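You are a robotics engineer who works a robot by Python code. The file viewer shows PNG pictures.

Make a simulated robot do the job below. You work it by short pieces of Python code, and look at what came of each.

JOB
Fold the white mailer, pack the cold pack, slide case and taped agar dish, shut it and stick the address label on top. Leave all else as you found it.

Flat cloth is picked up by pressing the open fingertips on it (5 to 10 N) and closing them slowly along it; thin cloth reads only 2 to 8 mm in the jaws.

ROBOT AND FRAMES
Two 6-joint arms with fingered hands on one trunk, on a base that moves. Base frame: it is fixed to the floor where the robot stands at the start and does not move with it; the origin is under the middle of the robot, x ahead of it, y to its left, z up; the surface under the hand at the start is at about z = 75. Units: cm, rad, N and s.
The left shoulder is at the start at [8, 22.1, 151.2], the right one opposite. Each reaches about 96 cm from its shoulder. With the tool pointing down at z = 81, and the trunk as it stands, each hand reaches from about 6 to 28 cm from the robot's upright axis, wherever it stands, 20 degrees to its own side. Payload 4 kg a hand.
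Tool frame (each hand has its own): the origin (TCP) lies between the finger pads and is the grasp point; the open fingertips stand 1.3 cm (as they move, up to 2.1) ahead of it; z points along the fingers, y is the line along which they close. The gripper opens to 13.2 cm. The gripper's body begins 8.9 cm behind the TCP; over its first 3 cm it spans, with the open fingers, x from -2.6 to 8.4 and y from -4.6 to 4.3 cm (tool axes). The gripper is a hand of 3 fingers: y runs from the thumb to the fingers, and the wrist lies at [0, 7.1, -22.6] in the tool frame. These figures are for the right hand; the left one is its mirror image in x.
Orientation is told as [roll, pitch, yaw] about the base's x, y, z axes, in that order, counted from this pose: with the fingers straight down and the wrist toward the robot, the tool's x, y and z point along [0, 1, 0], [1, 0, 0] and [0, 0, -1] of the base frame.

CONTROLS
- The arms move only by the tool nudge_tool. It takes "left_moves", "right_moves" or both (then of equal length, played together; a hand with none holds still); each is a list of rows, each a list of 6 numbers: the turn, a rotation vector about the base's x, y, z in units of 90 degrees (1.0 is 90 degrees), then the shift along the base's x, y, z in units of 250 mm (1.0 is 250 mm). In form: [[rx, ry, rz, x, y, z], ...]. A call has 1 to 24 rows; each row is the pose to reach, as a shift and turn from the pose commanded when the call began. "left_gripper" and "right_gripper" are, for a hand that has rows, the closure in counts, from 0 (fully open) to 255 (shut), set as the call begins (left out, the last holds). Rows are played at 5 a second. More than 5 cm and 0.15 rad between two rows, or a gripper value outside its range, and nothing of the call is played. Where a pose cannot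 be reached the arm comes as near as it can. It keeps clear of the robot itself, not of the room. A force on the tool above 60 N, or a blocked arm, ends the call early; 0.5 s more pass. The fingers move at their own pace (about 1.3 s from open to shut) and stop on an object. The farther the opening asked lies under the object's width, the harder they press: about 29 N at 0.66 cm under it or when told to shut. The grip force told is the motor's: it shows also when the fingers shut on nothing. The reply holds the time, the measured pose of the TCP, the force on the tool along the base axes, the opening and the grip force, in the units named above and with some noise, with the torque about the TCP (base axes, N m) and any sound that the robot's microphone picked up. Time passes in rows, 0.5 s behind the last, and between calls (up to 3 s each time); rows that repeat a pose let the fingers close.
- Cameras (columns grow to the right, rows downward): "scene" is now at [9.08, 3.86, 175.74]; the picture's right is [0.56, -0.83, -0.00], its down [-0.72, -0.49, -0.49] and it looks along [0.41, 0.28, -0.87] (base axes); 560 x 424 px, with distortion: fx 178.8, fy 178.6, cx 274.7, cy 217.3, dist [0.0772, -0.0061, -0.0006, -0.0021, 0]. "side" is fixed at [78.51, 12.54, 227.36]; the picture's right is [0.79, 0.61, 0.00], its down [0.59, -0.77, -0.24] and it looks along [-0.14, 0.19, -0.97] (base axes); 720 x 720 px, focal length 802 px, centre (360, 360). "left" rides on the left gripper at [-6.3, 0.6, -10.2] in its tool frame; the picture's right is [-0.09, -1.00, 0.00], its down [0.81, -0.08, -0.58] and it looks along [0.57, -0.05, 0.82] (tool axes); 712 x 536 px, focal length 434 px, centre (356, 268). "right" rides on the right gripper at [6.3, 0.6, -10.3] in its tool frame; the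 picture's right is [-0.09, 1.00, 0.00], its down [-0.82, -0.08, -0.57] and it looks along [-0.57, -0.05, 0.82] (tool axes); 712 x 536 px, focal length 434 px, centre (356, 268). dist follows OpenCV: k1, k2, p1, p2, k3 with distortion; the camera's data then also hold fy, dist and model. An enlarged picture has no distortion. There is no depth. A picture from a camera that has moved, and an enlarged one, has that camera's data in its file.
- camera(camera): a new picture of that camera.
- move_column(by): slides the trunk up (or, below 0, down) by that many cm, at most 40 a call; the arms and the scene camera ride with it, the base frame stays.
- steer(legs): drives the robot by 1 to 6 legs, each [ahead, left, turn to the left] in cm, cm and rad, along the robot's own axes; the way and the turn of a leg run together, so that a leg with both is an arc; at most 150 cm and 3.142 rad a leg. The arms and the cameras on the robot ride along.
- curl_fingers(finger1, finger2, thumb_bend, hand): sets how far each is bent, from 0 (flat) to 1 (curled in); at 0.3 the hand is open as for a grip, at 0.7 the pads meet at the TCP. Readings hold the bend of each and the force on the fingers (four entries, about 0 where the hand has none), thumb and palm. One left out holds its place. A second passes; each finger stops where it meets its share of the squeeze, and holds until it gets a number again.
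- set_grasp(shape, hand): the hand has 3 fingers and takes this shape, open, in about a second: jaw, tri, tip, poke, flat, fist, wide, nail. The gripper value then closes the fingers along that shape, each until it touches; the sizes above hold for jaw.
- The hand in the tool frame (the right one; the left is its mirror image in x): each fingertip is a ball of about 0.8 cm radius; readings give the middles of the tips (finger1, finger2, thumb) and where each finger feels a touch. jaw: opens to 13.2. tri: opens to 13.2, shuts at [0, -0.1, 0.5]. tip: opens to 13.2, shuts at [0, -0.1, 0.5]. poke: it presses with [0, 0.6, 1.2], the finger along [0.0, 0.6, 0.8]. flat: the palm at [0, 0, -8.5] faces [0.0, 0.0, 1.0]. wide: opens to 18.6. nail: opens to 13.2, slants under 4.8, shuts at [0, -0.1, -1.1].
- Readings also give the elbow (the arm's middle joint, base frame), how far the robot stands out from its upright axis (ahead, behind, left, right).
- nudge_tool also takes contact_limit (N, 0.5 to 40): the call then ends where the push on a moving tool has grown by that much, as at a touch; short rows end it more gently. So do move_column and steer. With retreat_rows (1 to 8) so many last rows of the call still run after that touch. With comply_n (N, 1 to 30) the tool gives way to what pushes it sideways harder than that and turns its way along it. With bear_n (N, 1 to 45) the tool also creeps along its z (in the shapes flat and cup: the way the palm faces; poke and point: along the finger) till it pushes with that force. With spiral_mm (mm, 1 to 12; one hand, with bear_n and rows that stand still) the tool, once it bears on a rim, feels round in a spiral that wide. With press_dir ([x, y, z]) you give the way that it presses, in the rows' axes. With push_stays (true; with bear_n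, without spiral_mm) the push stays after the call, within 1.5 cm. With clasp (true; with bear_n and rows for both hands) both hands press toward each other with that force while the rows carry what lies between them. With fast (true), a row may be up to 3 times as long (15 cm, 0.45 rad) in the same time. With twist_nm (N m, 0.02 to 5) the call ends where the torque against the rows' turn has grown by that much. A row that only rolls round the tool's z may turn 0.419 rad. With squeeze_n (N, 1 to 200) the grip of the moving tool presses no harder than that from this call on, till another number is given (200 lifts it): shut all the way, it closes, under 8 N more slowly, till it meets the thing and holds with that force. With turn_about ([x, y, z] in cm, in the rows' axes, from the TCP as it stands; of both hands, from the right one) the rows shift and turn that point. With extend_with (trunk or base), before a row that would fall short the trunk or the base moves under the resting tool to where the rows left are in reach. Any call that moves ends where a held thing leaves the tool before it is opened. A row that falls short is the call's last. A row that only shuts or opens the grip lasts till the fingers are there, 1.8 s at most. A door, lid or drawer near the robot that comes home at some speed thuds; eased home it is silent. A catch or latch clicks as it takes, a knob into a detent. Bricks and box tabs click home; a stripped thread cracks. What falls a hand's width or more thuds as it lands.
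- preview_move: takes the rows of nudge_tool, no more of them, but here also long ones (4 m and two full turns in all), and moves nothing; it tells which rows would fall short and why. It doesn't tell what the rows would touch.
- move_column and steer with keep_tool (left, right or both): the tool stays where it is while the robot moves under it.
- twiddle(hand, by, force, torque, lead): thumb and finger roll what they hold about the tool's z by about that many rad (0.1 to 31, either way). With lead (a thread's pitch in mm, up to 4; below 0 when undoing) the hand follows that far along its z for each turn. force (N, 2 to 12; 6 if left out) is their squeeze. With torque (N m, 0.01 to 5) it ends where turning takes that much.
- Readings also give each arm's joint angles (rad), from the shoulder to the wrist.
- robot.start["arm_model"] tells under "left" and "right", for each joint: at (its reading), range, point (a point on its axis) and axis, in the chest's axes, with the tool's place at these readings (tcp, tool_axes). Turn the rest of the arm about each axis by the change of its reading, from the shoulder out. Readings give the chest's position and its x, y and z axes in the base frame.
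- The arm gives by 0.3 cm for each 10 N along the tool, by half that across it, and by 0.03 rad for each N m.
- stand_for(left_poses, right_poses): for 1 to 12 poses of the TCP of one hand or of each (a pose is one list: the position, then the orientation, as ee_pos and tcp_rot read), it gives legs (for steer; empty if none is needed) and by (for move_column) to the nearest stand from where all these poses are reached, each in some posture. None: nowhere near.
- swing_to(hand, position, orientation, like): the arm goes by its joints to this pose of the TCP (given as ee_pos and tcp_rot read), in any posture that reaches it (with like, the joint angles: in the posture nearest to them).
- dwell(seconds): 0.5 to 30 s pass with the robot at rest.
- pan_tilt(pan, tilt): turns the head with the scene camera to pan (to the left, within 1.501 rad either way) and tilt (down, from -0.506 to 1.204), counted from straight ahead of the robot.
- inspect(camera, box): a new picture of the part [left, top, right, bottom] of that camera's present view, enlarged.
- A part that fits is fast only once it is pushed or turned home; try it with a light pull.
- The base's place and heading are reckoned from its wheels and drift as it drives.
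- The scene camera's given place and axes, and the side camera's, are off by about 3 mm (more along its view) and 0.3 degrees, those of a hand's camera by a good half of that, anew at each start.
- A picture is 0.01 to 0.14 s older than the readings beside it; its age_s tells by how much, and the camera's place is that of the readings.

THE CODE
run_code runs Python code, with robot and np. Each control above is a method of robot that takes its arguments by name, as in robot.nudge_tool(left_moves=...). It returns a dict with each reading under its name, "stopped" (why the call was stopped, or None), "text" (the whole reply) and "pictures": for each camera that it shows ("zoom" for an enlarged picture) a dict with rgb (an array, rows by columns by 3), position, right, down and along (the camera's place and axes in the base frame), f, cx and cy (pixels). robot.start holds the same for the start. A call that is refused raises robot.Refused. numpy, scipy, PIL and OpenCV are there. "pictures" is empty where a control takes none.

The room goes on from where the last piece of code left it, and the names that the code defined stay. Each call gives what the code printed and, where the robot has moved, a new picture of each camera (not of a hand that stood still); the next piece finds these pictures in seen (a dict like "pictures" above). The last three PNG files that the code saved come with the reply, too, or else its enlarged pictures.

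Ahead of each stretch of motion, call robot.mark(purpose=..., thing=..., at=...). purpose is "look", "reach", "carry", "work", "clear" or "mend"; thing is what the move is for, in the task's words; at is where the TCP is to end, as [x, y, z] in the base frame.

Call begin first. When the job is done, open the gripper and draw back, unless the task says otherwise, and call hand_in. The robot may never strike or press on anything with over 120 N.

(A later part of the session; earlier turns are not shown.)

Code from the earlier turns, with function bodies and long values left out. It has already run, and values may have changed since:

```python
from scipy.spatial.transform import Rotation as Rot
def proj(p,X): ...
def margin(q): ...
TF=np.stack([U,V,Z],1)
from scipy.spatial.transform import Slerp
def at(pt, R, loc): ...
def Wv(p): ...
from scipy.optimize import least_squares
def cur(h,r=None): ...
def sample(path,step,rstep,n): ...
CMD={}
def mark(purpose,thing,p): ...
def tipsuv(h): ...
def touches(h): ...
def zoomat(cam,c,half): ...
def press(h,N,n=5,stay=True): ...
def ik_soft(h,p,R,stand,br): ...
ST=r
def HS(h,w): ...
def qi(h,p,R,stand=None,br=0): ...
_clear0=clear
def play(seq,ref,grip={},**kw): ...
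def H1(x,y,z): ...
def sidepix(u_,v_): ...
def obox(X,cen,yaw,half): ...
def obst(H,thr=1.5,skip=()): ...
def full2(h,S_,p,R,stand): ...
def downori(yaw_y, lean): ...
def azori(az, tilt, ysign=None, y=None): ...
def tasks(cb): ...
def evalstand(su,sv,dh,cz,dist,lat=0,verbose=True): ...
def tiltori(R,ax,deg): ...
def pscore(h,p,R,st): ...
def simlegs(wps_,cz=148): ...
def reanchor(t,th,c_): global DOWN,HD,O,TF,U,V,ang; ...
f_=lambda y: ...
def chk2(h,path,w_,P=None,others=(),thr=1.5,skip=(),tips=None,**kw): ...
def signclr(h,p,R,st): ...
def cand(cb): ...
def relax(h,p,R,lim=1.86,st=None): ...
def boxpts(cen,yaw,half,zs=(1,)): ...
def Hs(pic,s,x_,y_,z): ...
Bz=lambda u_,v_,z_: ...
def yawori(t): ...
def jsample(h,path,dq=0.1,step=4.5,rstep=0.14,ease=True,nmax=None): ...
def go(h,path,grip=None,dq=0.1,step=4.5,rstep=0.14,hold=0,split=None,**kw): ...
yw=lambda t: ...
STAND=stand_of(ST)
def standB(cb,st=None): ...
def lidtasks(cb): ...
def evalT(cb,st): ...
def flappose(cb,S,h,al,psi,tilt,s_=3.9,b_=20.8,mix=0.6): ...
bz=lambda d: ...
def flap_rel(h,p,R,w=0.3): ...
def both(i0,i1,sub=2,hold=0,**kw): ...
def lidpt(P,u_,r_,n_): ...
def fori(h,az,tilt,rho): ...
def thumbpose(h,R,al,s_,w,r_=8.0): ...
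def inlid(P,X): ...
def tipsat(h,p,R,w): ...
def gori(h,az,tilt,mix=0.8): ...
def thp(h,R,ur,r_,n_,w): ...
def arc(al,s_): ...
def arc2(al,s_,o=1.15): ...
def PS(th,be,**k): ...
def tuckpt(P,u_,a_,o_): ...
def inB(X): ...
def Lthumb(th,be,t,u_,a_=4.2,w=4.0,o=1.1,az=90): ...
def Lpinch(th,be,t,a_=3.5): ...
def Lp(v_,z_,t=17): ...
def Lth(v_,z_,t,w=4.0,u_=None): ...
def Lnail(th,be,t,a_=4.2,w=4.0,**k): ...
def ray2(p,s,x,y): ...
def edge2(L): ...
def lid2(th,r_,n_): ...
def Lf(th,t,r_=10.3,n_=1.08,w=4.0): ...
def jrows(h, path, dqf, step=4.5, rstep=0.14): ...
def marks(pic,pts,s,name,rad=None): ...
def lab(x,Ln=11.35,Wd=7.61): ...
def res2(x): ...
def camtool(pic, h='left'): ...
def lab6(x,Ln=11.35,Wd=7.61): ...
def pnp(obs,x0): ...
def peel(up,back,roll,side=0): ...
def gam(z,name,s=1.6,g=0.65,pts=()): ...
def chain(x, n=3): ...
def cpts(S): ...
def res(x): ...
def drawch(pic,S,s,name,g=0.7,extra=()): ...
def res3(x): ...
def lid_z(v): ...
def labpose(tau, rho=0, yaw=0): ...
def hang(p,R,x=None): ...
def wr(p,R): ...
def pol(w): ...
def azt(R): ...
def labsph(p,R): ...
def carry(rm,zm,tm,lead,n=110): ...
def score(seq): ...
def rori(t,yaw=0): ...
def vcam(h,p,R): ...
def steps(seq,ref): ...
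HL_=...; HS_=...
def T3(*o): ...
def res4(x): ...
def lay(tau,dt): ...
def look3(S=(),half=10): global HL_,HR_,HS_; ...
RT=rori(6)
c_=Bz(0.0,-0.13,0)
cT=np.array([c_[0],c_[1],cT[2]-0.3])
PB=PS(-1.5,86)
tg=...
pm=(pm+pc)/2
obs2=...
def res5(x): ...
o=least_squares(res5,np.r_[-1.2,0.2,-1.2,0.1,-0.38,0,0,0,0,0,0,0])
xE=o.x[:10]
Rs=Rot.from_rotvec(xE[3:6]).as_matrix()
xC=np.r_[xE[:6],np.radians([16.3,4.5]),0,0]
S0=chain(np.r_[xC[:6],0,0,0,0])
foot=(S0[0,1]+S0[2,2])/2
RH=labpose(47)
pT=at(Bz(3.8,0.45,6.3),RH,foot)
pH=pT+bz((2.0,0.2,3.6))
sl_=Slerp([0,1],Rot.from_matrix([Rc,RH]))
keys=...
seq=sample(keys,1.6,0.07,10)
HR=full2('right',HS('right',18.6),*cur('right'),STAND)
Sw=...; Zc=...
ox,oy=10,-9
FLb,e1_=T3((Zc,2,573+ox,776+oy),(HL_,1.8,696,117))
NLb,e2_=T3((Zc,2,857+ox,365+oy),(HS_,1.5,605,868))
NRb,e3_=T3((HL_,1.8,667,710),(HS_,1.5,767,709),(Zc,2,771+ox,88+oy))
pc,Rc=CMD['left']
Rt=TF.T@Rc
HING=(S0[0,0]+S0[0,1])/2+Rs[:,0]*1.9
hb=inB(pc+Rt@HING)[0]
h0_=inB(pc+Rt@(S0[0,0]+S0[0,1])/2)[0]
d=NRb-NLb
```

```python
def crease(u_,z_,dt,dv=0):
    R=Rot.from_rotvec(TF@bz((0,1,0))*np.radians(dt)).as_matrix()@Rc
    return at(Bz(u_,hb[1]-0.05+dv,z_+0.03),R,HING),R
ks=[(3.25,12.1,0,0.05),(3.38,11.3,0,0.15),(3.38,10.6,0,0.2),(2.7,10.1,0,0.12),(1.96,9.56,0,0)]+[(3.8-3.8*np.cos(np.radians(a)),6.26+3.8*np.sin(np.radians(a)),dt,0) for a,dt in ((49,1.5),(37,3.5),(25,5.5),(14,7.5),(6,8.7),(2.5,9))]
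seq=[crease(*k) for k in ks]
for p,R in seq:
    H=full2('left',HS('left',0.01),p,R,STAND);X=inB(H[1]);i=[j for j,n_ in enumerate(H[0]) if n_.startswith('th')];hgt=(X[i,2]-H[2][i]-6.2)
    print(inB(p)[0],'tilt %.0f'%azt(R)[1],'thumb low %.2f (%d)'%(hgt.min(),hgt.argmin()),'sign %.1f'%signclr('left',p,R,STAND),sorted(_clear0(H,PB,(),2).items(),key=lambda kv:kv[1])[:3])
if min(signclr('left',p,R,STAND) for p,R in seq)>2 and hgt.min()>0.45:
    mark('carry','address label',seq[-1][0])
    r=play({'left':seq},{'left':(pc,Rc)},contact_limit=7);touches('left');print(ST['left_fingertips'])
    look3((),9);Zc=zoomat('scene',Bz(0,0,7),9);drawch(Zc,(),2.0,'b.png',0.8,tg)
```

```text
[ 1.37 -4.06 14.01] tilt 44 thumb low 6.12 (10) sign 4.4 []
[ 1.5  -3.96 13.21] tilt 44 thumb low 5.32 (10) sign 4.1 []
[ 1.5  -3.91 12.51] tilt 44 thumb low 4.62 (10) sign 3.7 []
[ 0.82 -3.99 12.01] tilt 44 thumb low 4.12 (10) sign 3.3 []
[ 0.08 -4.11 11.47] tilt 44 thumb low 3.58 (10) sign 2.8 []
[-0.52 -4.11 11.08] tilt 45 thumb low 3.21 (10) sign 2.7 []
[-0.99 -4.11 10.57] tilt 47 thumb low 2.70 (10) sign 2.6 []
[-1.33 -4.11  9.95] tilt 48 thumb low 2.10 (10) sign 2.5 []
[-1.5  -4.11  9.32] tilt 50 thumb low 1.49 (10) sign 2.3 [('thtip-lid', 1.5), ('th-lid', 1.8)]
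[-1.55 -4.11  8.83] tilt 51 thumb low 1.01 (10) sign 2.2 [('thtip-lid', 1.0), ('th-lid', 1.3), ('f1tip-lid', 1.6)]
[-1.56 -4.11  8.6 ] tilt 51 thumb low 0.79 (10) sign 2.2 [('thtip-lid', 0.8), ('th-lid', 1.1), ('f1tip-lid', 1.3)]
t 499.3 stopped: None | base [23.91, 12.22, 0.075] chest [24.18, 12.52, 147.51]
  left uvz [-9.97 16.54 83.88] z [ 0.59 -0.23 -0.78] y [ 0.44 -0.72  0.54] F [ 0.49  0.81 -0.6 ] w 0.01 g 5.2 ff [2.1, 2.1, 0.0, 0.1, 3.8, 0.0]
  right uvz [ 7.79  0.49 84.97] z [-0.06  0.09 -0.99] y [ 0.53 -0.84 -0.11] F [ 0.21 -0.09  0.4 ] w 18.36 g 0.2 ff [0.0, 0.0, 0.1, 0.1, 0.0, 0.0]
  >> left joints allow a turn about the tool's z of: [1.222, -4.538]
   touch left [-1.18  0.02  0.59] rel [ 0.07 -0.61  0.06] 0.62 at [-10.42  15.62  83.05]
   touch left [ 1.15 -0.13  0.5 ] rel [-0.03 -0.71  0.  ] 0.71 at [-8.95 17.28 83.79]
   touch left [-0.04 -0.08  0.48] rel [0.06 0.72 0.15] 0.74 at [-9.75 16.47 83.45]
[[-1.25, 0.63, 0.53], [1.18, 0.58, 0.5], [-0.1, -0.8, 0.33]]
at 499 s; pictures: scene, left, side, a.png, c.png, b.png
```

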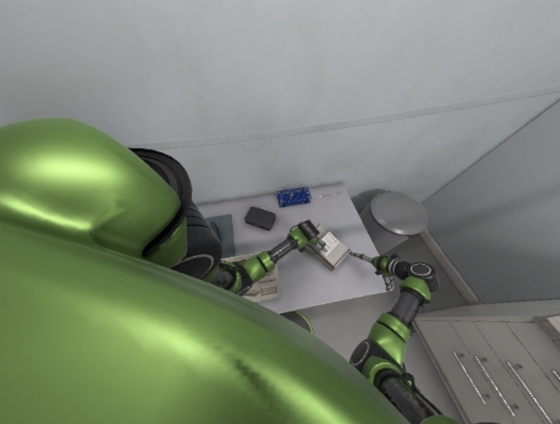

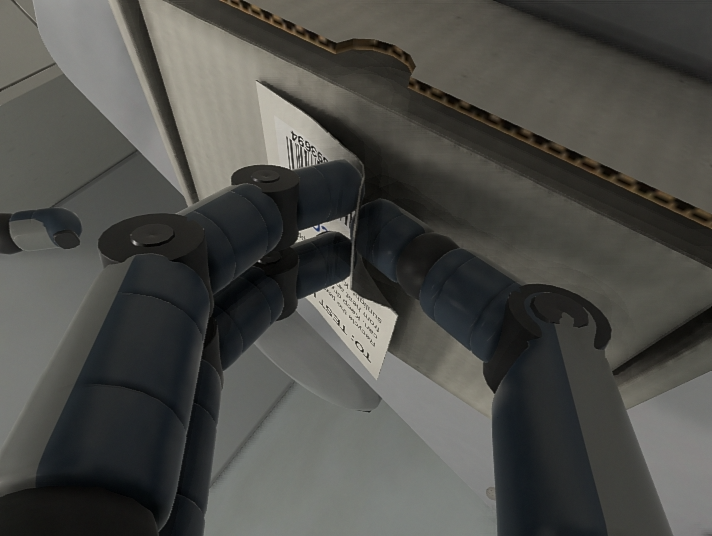

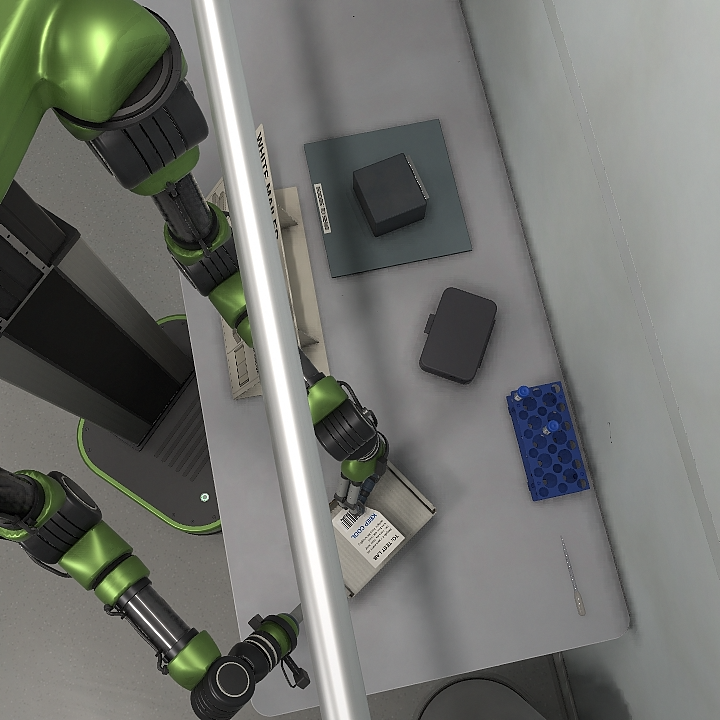

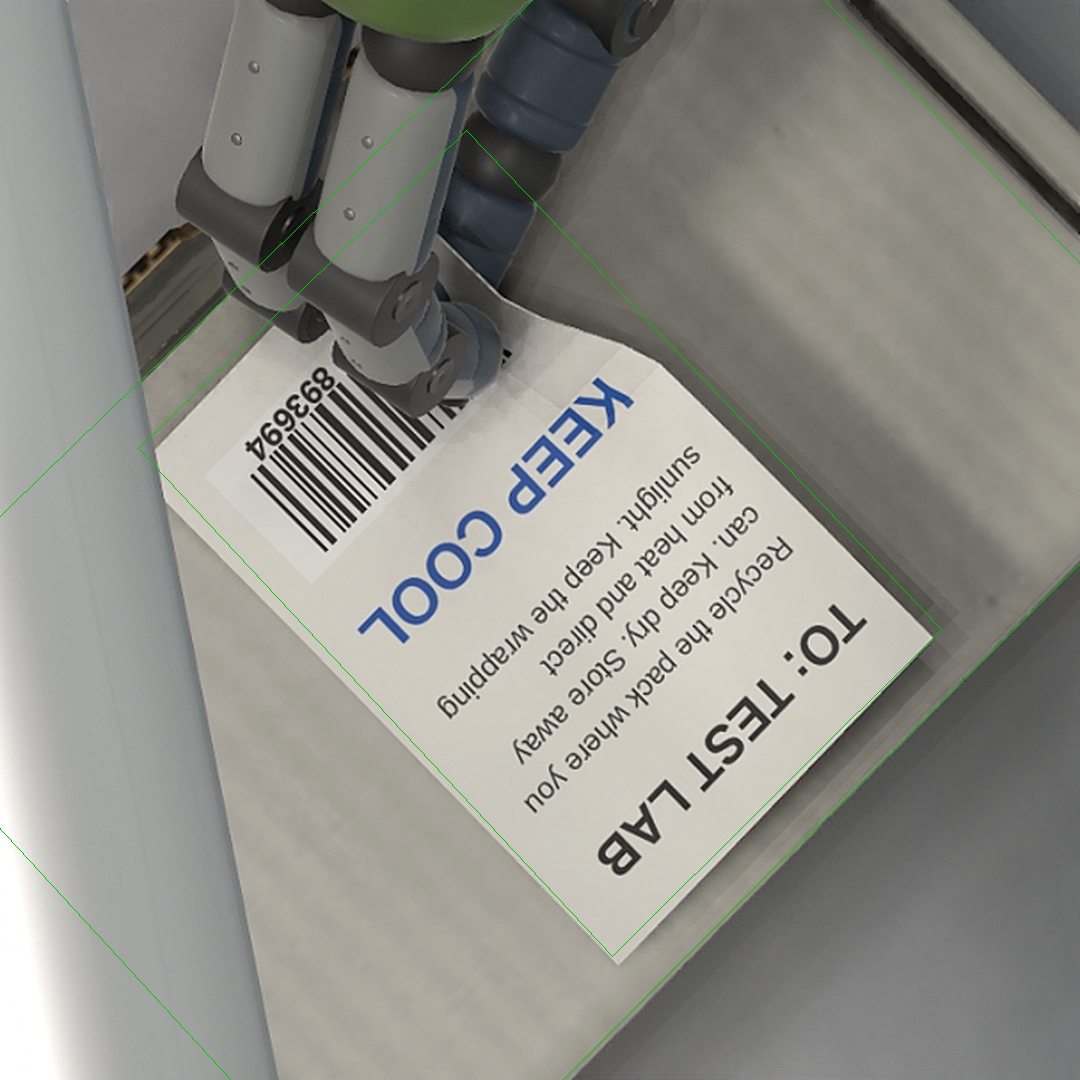

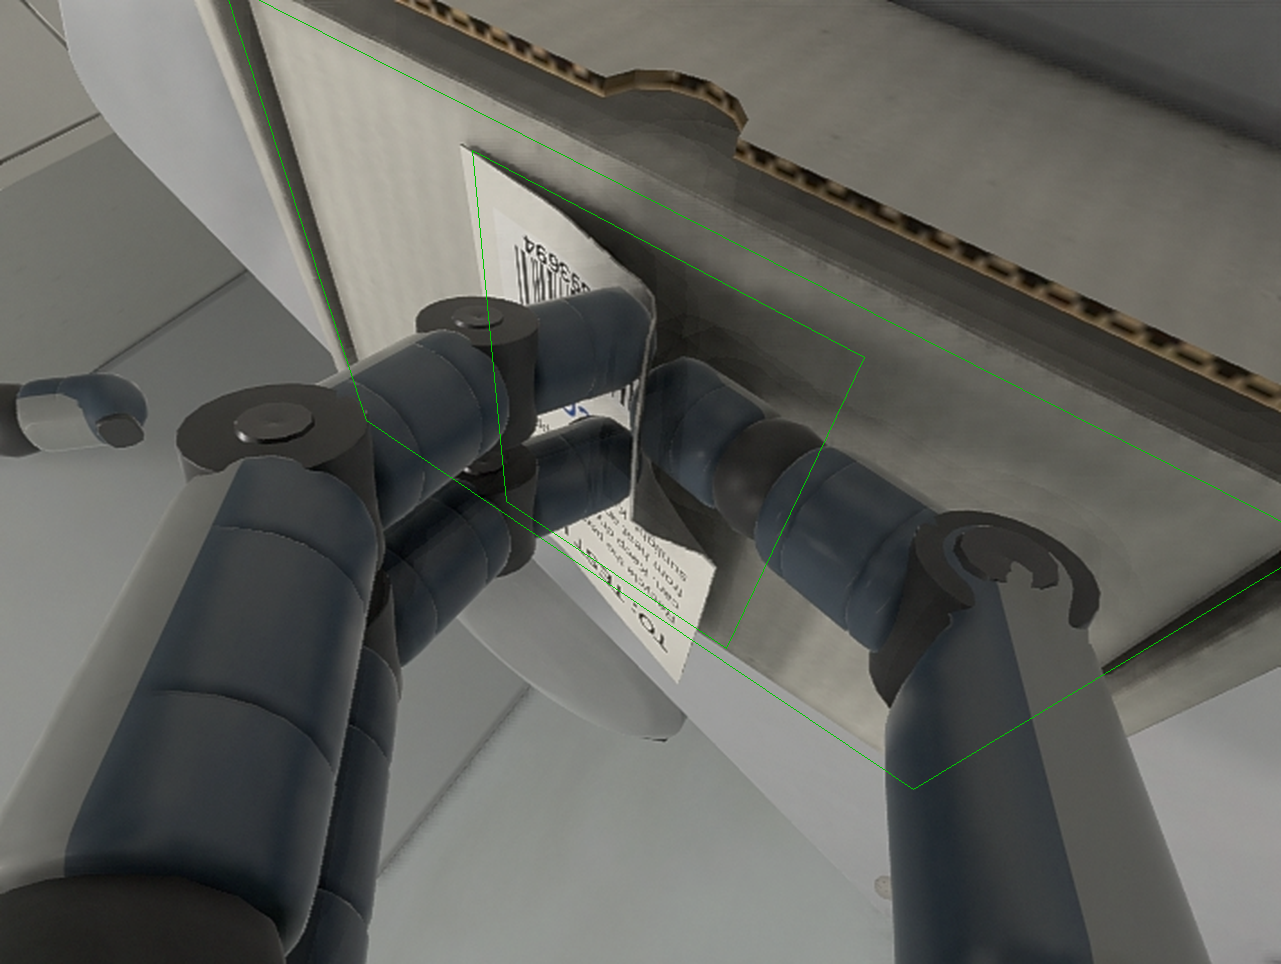

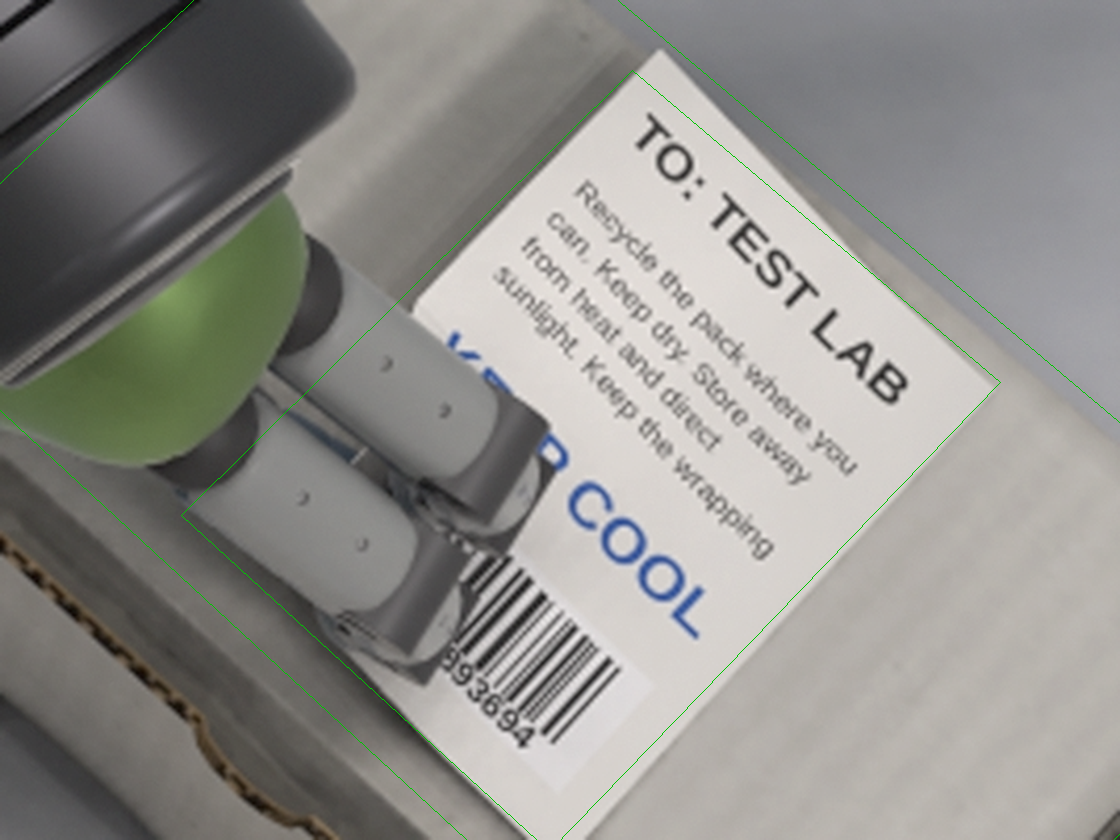

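```python
TH=np.array([0,-10.05,-1.32])
def thp(u_,v_,h_): return at(Bz(u_,v_,lid_z(v_)+0.8+h_),RT,TH),RT
pr,Rr=CMD['right'];print(inB(pr+TF.T@Rr@TH))
keys=[(pr,Rr),thp(6,3.6,4.0),thp(2.4,4.25,2.4),thp(1.9,4.3,1.0)]
sR=sample(keys,2.4,0.1,7)
HLs=full2('left',HS('left',0.01),*CMD['left'],STAND)
def toL(p,R,H=None):
    H=HLs if H is None else H
    HR=full2('right',HS('right',18.4),p,R,STAND);Dm=np.linalg.norm(H[1][:,None]-HR[1][None],axis=2)-H[2][:,None]-HR[2][None];i,j=np.unravel_index(Dm.argmin(),Dm.shape);return round(Dm.min(),1),H[0][i],HR[0][j]
print([toL(*k) for k in (sR[-1],thp(1.9,0.5,0),thp(1.9,0.5,1.5),thp(2.2,-3.3,0),thp(2.2,-3.3,1.5),thp(2.5,-3.3,1.5))])
mark('work','address label',thp(1.9,4.3,0)[0])
r=play({'right':sR},{'right':(pr,Rr)},squeeze_n=200)
if not r['stopped']:
    r=press('right',12,7,False);print(inB(tipsuv('right')));print(ST['right_fingertips'])
    look3((),9);Zc=zoomat('scene',Bz(0,0,7),9);drawch(Zc,(),2.0,'b.png',0.8,tg)
```

```text
[[11.59  2.69 12.01]]
[(np.float64(6.1), 'f2tip', 'thtip'), (np.float64(3.1), 'f2tip', 'thtip'), (np.float64(2.7), 'f2tip', 'thtip'), (np.float64(1.7), 'f1tip', 'thtip'), (np.float64(1.5), 'f2tip', 'thtip'), (np.float64(1.7), 'f1tip', 'thtip')]
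t 501.0 stopped: None | base [23.91, 12.22, 0.075] chest [24.21, 12.56, 147.51]
  left uvz [-10.    16.56  83.87] z [ 0.59 -0.23 -0.78] y [ 0.44 -0.72  0.54] F [-0.09  0.58  0.3 ] w 0.01 g 5.0 ff [2.1, 2.0, 0.0, 0.1, 3.9, 0.1]
  right uvz [ 4.12  9.63 81.13] z [-0.06  0.09 -0.99] y [ 0.53 -0.84 -0.1 ] F [ 0.07 -0.86  0.2 ] w 18.36 g 0.0 ff [0.0, 0.0, 0.0, 0.0, 0.0, 0.0]
  >> right joints allow a turn about the tool's z of: [1.047, -4.887]
t 503.1 stopped: None | base [23.91, 12.22, 0.075] chest [24.04, 12.5, 147.6]
  left uvz [-10.01  16.55  83.88] z [ 0.59 -0.23 -0.78] y [ 0.44 -0.72  0.54] F [-1.44 -0.31  0.2 ] w 0.01 g 4.6 ff [2.1, 2.1, 0.0, 0.0, 4.0, 0.1]
  right uvz [ 4.19  9.63 79.31] z [-0.07  0.12 -0.99] y [ 0.53 -0.84 -0.13] F [-2.27  0.05  8.5 ] w 18.59 g 0.0 ff [0.0, 0.0, 0.1, 0.1, 8.9, 0.0]
  >> right joints allow a turn about the tool's z of: [1.047, -4.887]
   touch right [  0.03 -10.34  -1.04] rel [0.12 0.15 0.58] 0.61 at [-1.19 18.19 81.72]
[[22.05  5.67  4.02]
 [22.02  3.23  3.99]
 [ 1.57  4.15  7.07]]
[[1.23, 10.22, -1.33], [-1.21, 10.17, -1.31], [-0.09, -10.49, -1.62]]
at 503 s; pictures: scene, right, side, a.png, c.png, b.png
```

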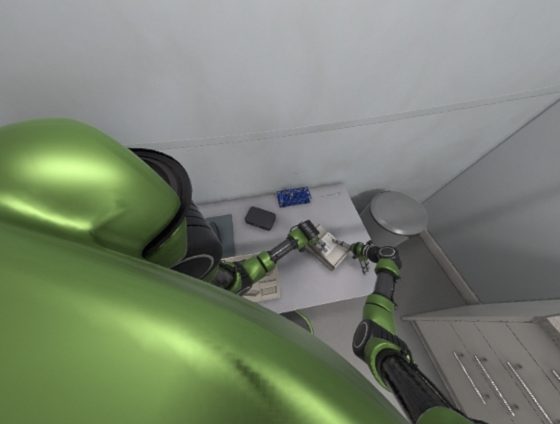

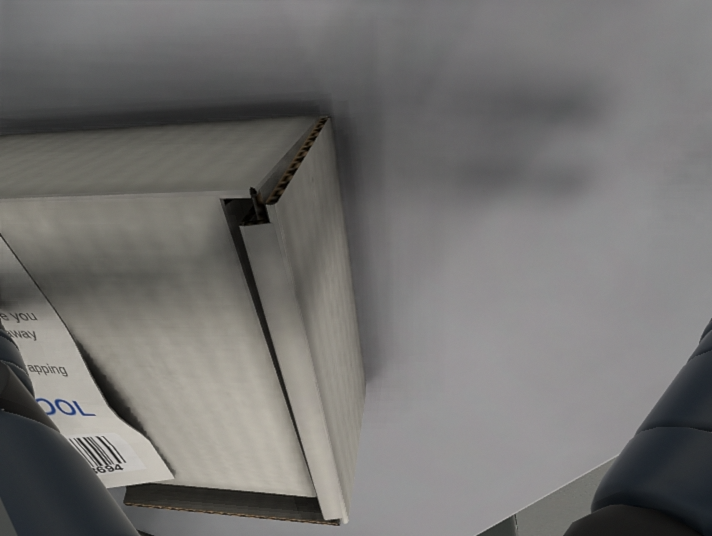

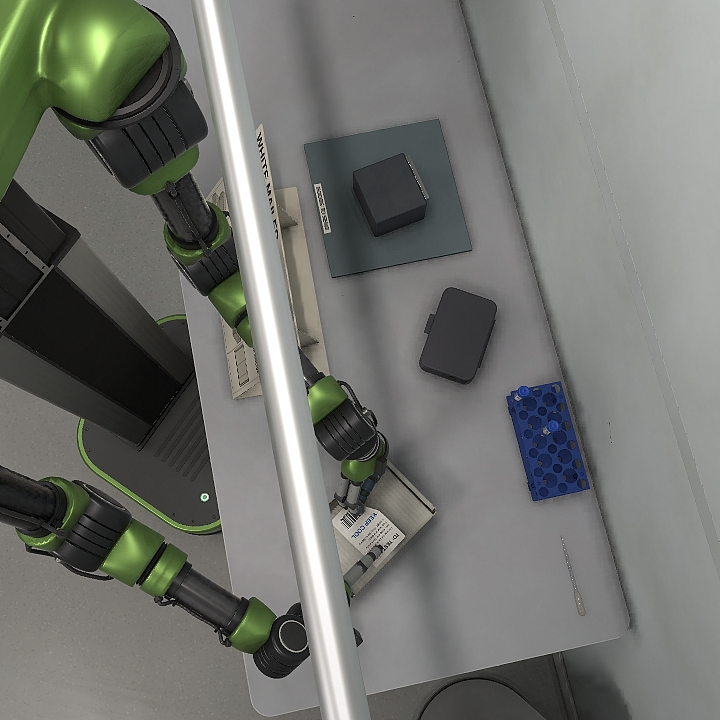

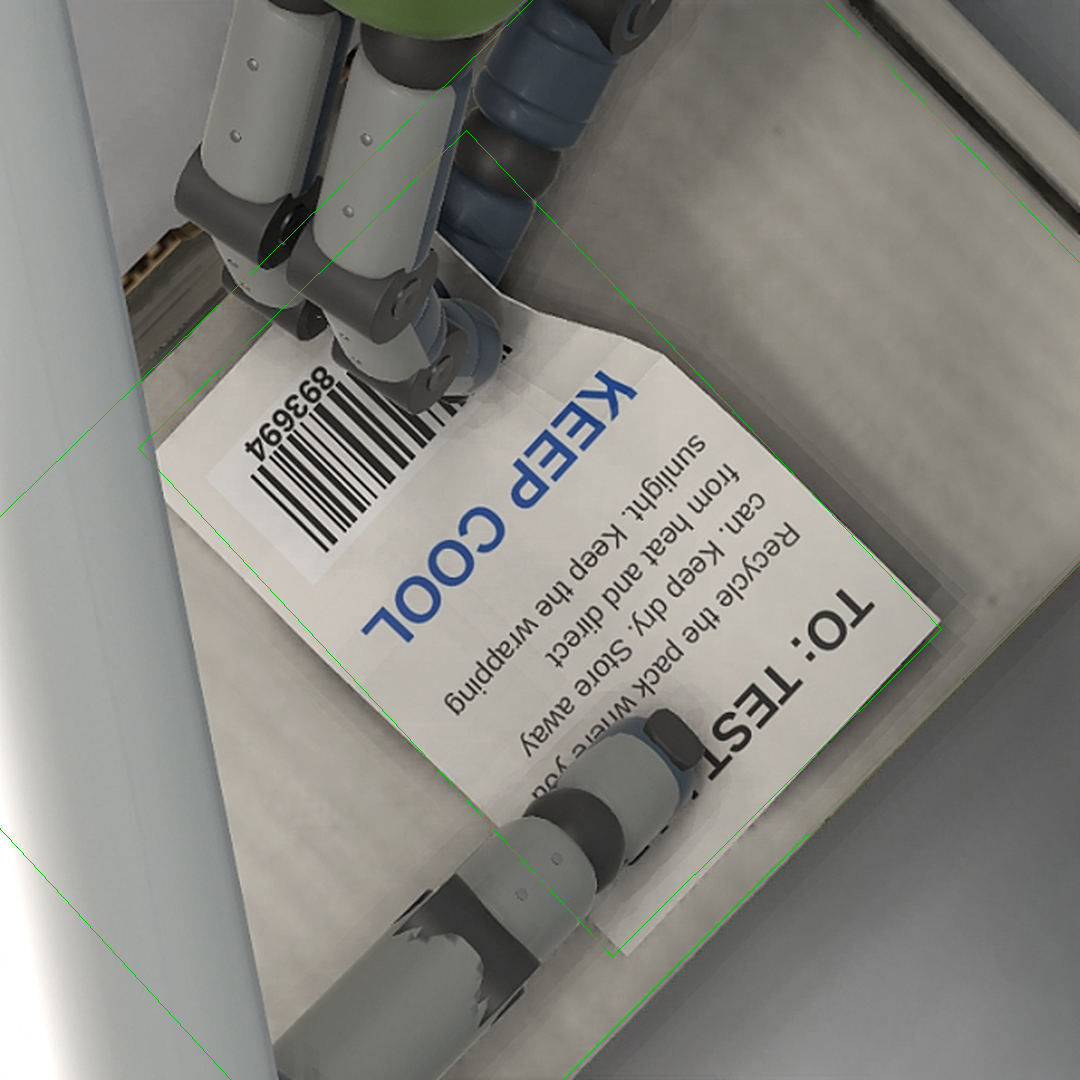

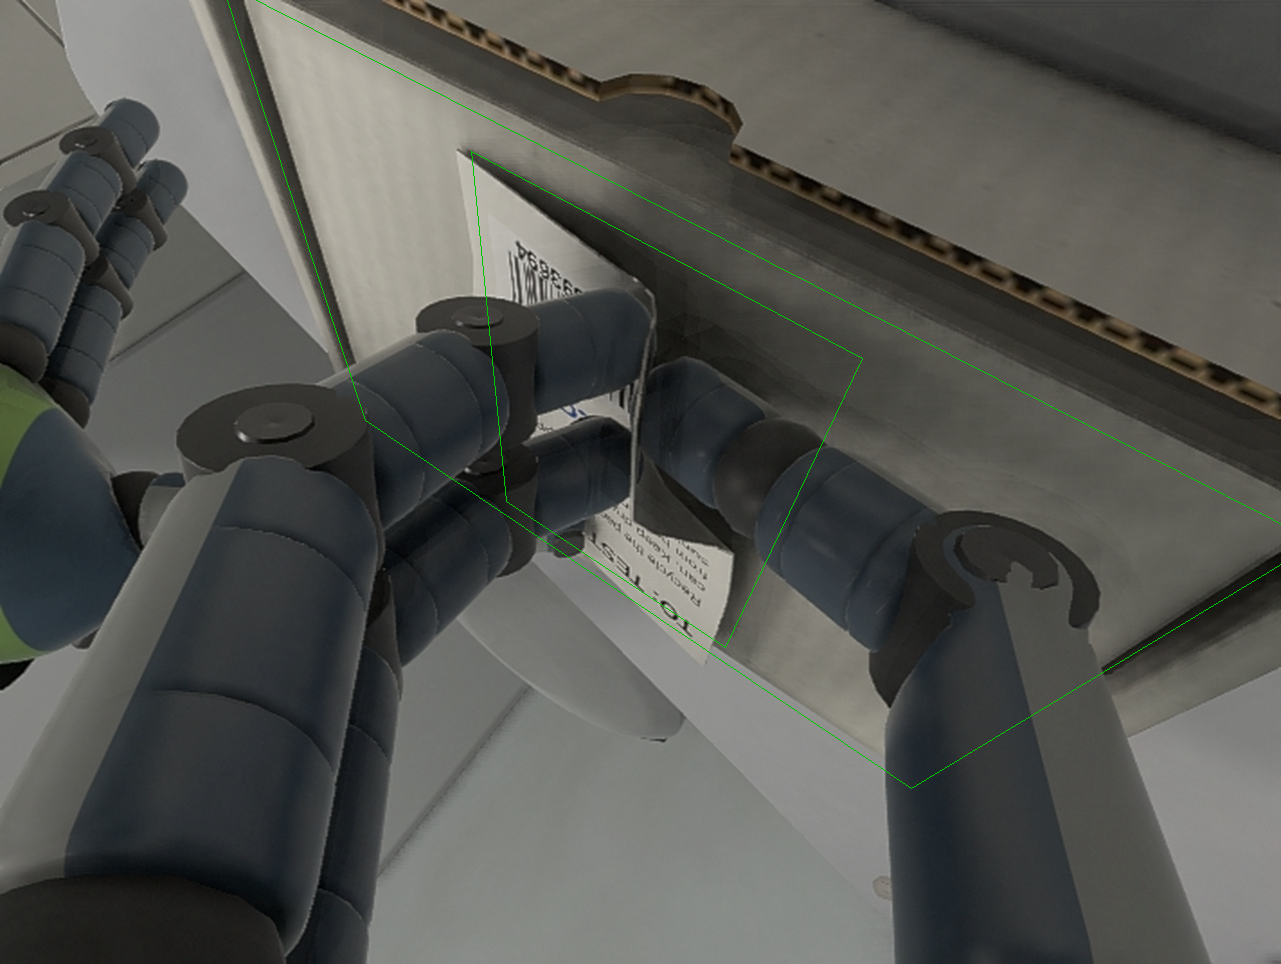

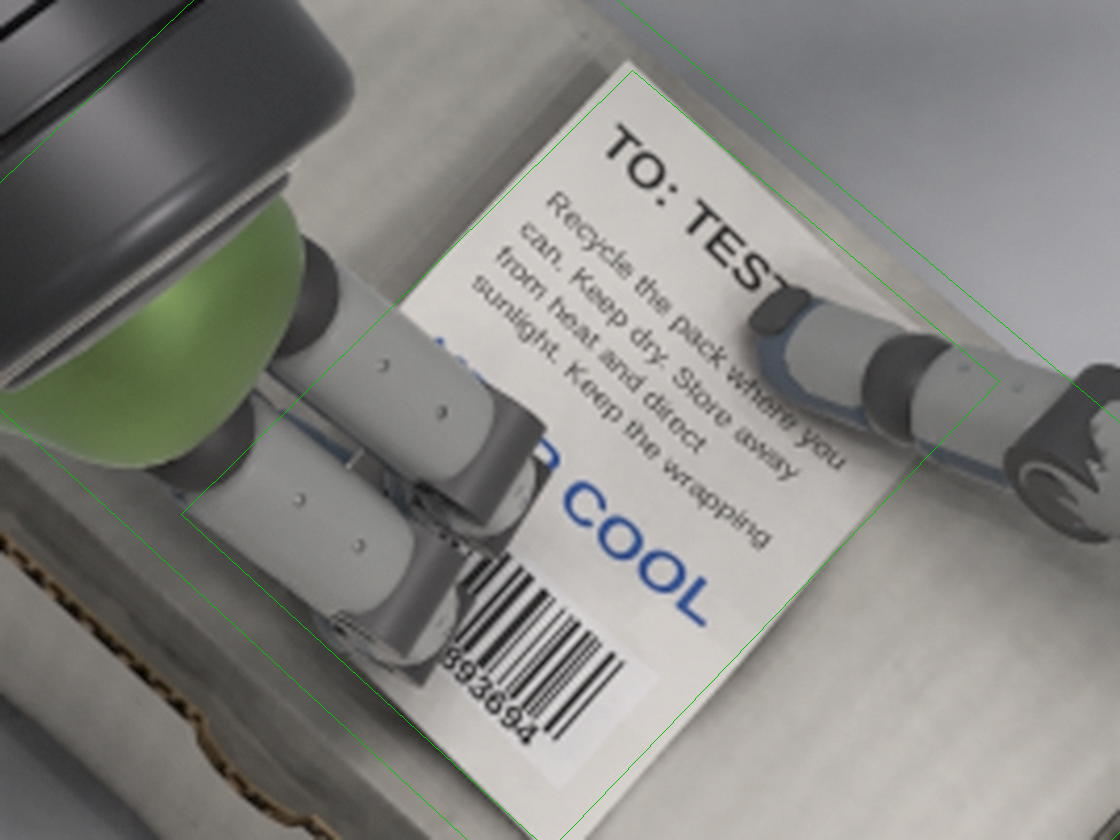

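```python
def rnow():
    p,R=cur('right');f=TF.T@np.array(ST['right_ft_force']);return p-np.array([0,0,0.03*max(f[2],0)]),RT
def hop(u_,v_,h_=0.7,up=1.3,n=5):
    p0_,R0_=rnow();p1_,_=thp(u_,v_,h_);top=max(p1_[2]-h_+up,p0_[2]+1.0)
    k1=np.r_[p0_[:2]+(p1_[:2]-p0_[:2])*0.04,top-0.35];k2=np.r_[(p0_[:2]+p1_[:2])/2,top];k3=np.r_[p0_[:2]+(p1_[:2]-p0_[:2])*0.93,top-0.2]
    s=sample([(p0_,RT),(k1,RT),(k2,RT),(k3,RT),(p1_,RT)],2,0.1,n)
    mark('work','address label',thp(u_,v_,0)[0])
    return play({'right':s},{'right':(p0_,RT)})
r=hop(2.2,0.5,1.0,1.6);print(inB(tipsuv('right'))[2])
look3((),9);Zc=zoomat('scene',Bz(0,0,7),9);drawch(Zc,(),2.0,'b.png',0.8,tg)
```

```text
t 504.7 stopped: None | base [23.91, 12.22, 0.075] chest [24.12, 12.35, 147.49]
  left uvz [-9.98 16.57 83.87] z [ 0.59 -0.23 -0.78] y [ 0.44 -0.72  0.54] F [ 0.3  -0.66  0.4 ] w 0.01 g 6.0 ff [2.2, 2.1, 0.1, 0.0, 3.9, 0.1]
  right uvz [ 0.97  7.41 80.88] z [-0.06  0.09 -0.99] y [ 0.53 -0.84 -0.11] F [0.15 0.13 0.5 ] w 18.59 g 0.1 ff [0.0, 0.1, 0.0, 0.0, 0.0, 0.0]
  >> right joints allow a turn about the tool's z of: [1.047, -1.745]
[1.89 0.38 8.12]
at 505 s; pictures: scene, right, side, a.png, c.png, b.png
```

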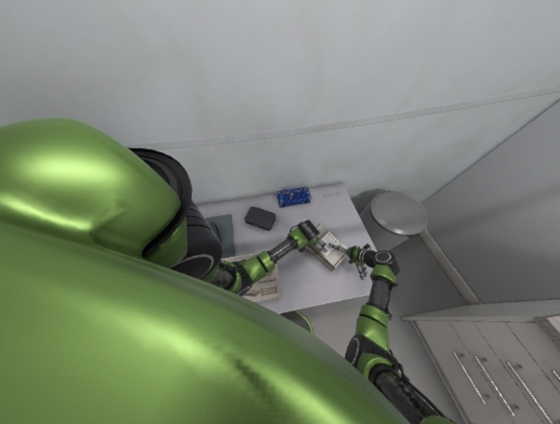

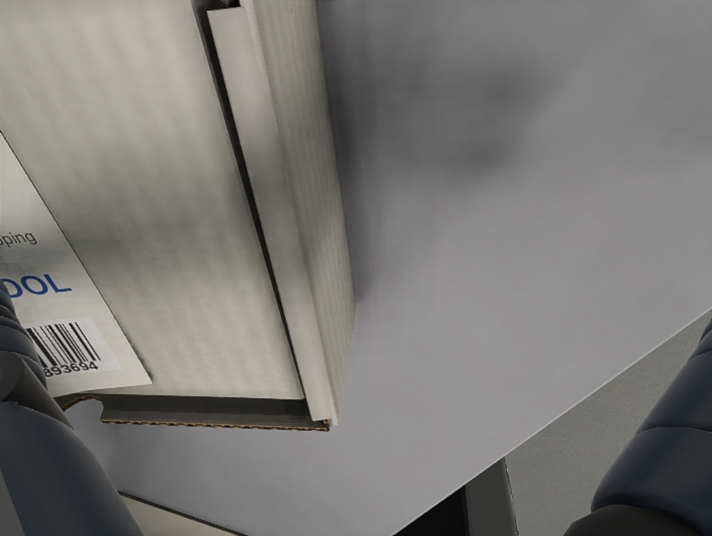

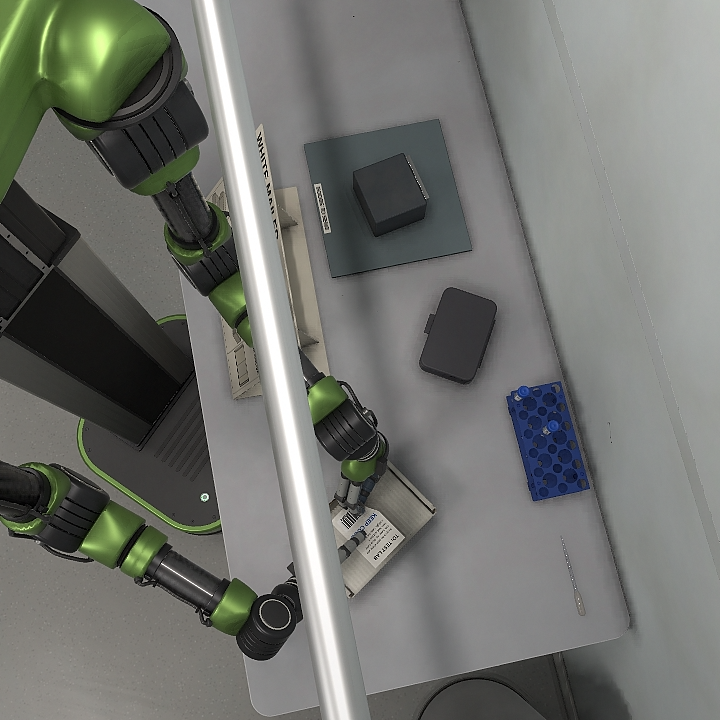

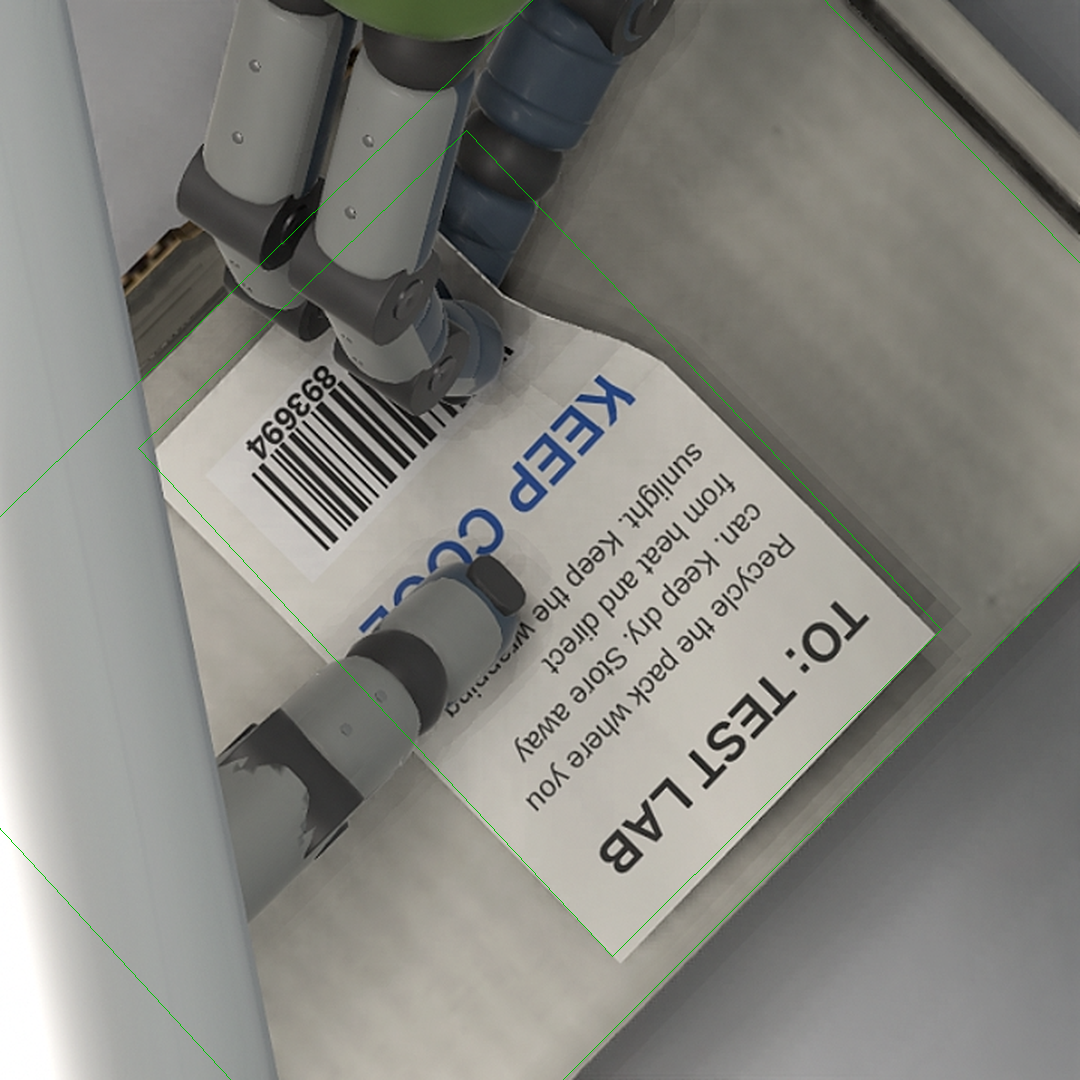

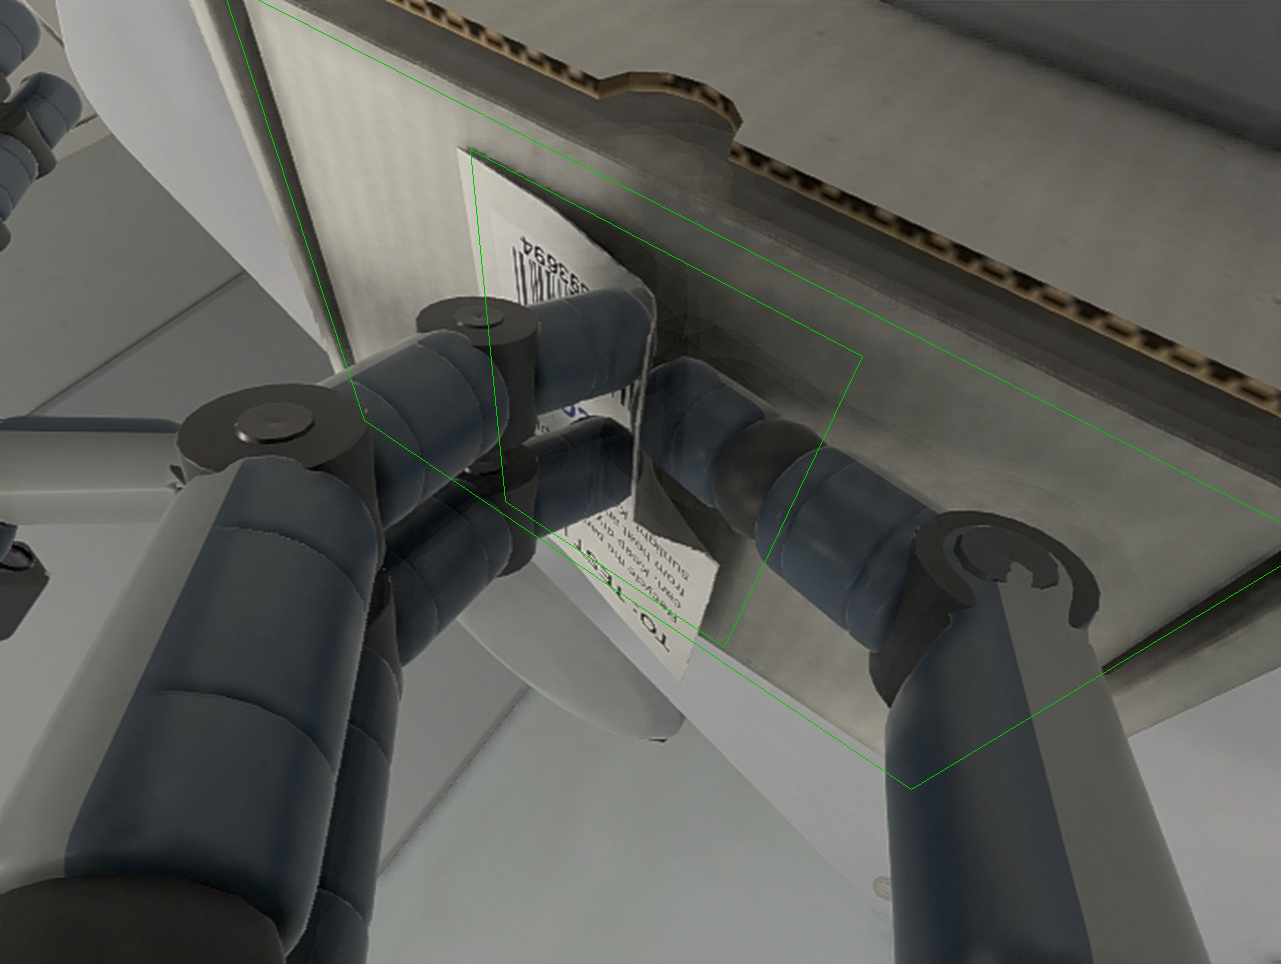

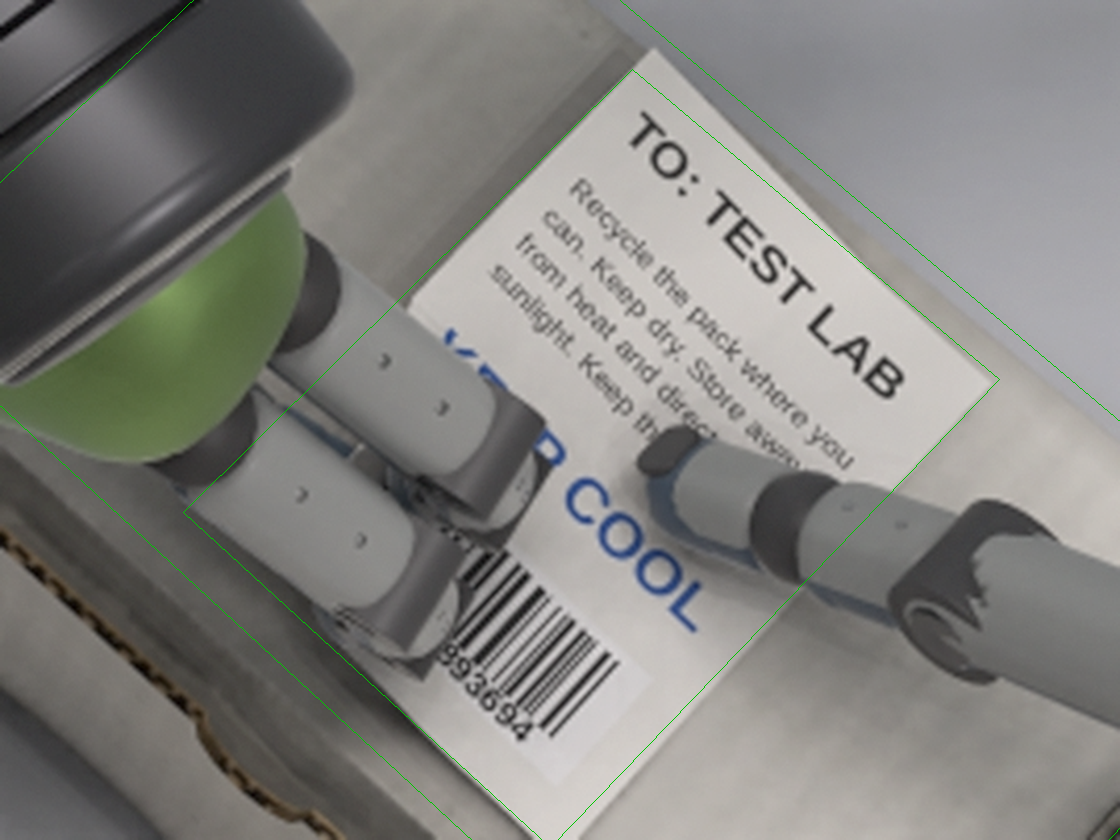

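```python
print(ST['right_fingertips']);TH=np.array([0,-10.35,-1.5])
pr,Rr=CMD['right'];p1,_=thp(2.4,-3.75,0.8)
s=sample([(pr,Rr),((pr+p1)/2+np.array([0,0,0.25]),RT),(p1,RT)],2,0.1,4);print([toL(*k) for k in s],toL(*thp(2.1,-3.75,0)))
mark('work','address label',thp(2.4,-3.75,0)[0])
r=play({'right':s},{'right':(pr,Rr)})
if not r['stopped']:
    r=press('right',12,10,True);print(inB(tipsuv('right'))[2]);touches('left')
    look3((),9);Zc=zoomat('scene',Bz(0,0,7),9);drawch(Zc,(),2.0,'b.png',0.8,tg)
```

```text
[[1.23, 10.22, -1.33], [-1.21, 10.17, -1.31], [0.01, -10.26, -1.4]]
[(np.float64(2.5), 'f2tip', 'thtip'), (np.float64(2.0), 'f2tip', 'thtip'), (np.float64(2.0), 'f1tip', 'thtip'), (np.float64(1.7), 'f1tip', 'thtip')] (np.float64(1.8), 'f1tip', 'thtip')
t 505.9 stopped: None | base [23.91, 12.22, 0.075] chest [24.08, 12.42, 147.51]
  left uvz [-10.01  16.55  83.87] z [ 0.59 -0.23 -0.78] y [ 0.44 -0.72  0.54] F [ 0.04 -0.36 -0.1 ] w 0.01 g 5.3 ff [2.0, 2.2, 0.1, 0.0, 3.9, 0.0]
  right uvz [-2.44  4.85 80.51] z [-0.06  0.09 -0.99] y [ 0.53 -0.84 -0.11] F [ 0.23  0.19 -0.6 ] w 18.59 g 0.0 ff [0.0, 0.1, 0.0, 0.0, 0.1, 0.1]
  >> right joints allow a turn about the tool's z of: [1.047, -1.396]
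t 508.5 stopped: None | base [23.91, 12.22, 0.075] chest [23.95, 12.43, 147.52]
  left uvz [-10.02  16.53  83.86] z [ 0.59 -0.23 -0.78] y [ 0.44 -0.72  0.54] F [0.23 0.19 0.3 ] w 0.01 g 4.7 ff [2.0, 2.3, 0.1, 0.1, 4.0, 0.0]
  right uvz [-2.33  5.01 79.19] z [-0.07  0.12 -0.99] y [ 0.53 -0.84 -0.14] F [-0.69 -0.58  8.6 ] w 18.59 g 0.0 ff [0.0, 0.1, 0.0, 0.0, 9.4, 0.0]
  >> right joints allow a turn about the tool's z of: [1.047, -5.061]
   touch right [ -0.07 -10.33  -0.92] rel [-0.08  0.1   0.59] 0.6 at [-7.8  13.49 81.58]
[ 2.15 -3.75  6.93]
   touch left [-1.21 -0.09  0.57] rel [ 0.04 -0.72  0.04] 0.72 at [-10.55  15.68  82.98]
   touch left [ 1.24 -0.09  0.51] rel [ 0.06 -0.67  0.01] 0.67 at [-8.91 17.3  83.82]
   touch left [-0.02 -0.04  0.44] rel [0.08 0.76 0.11] 0.77 at [-9.79 16.45 83.49]
at 509 s; pictures: scene, right, side, a.png, c.png, b.png
```

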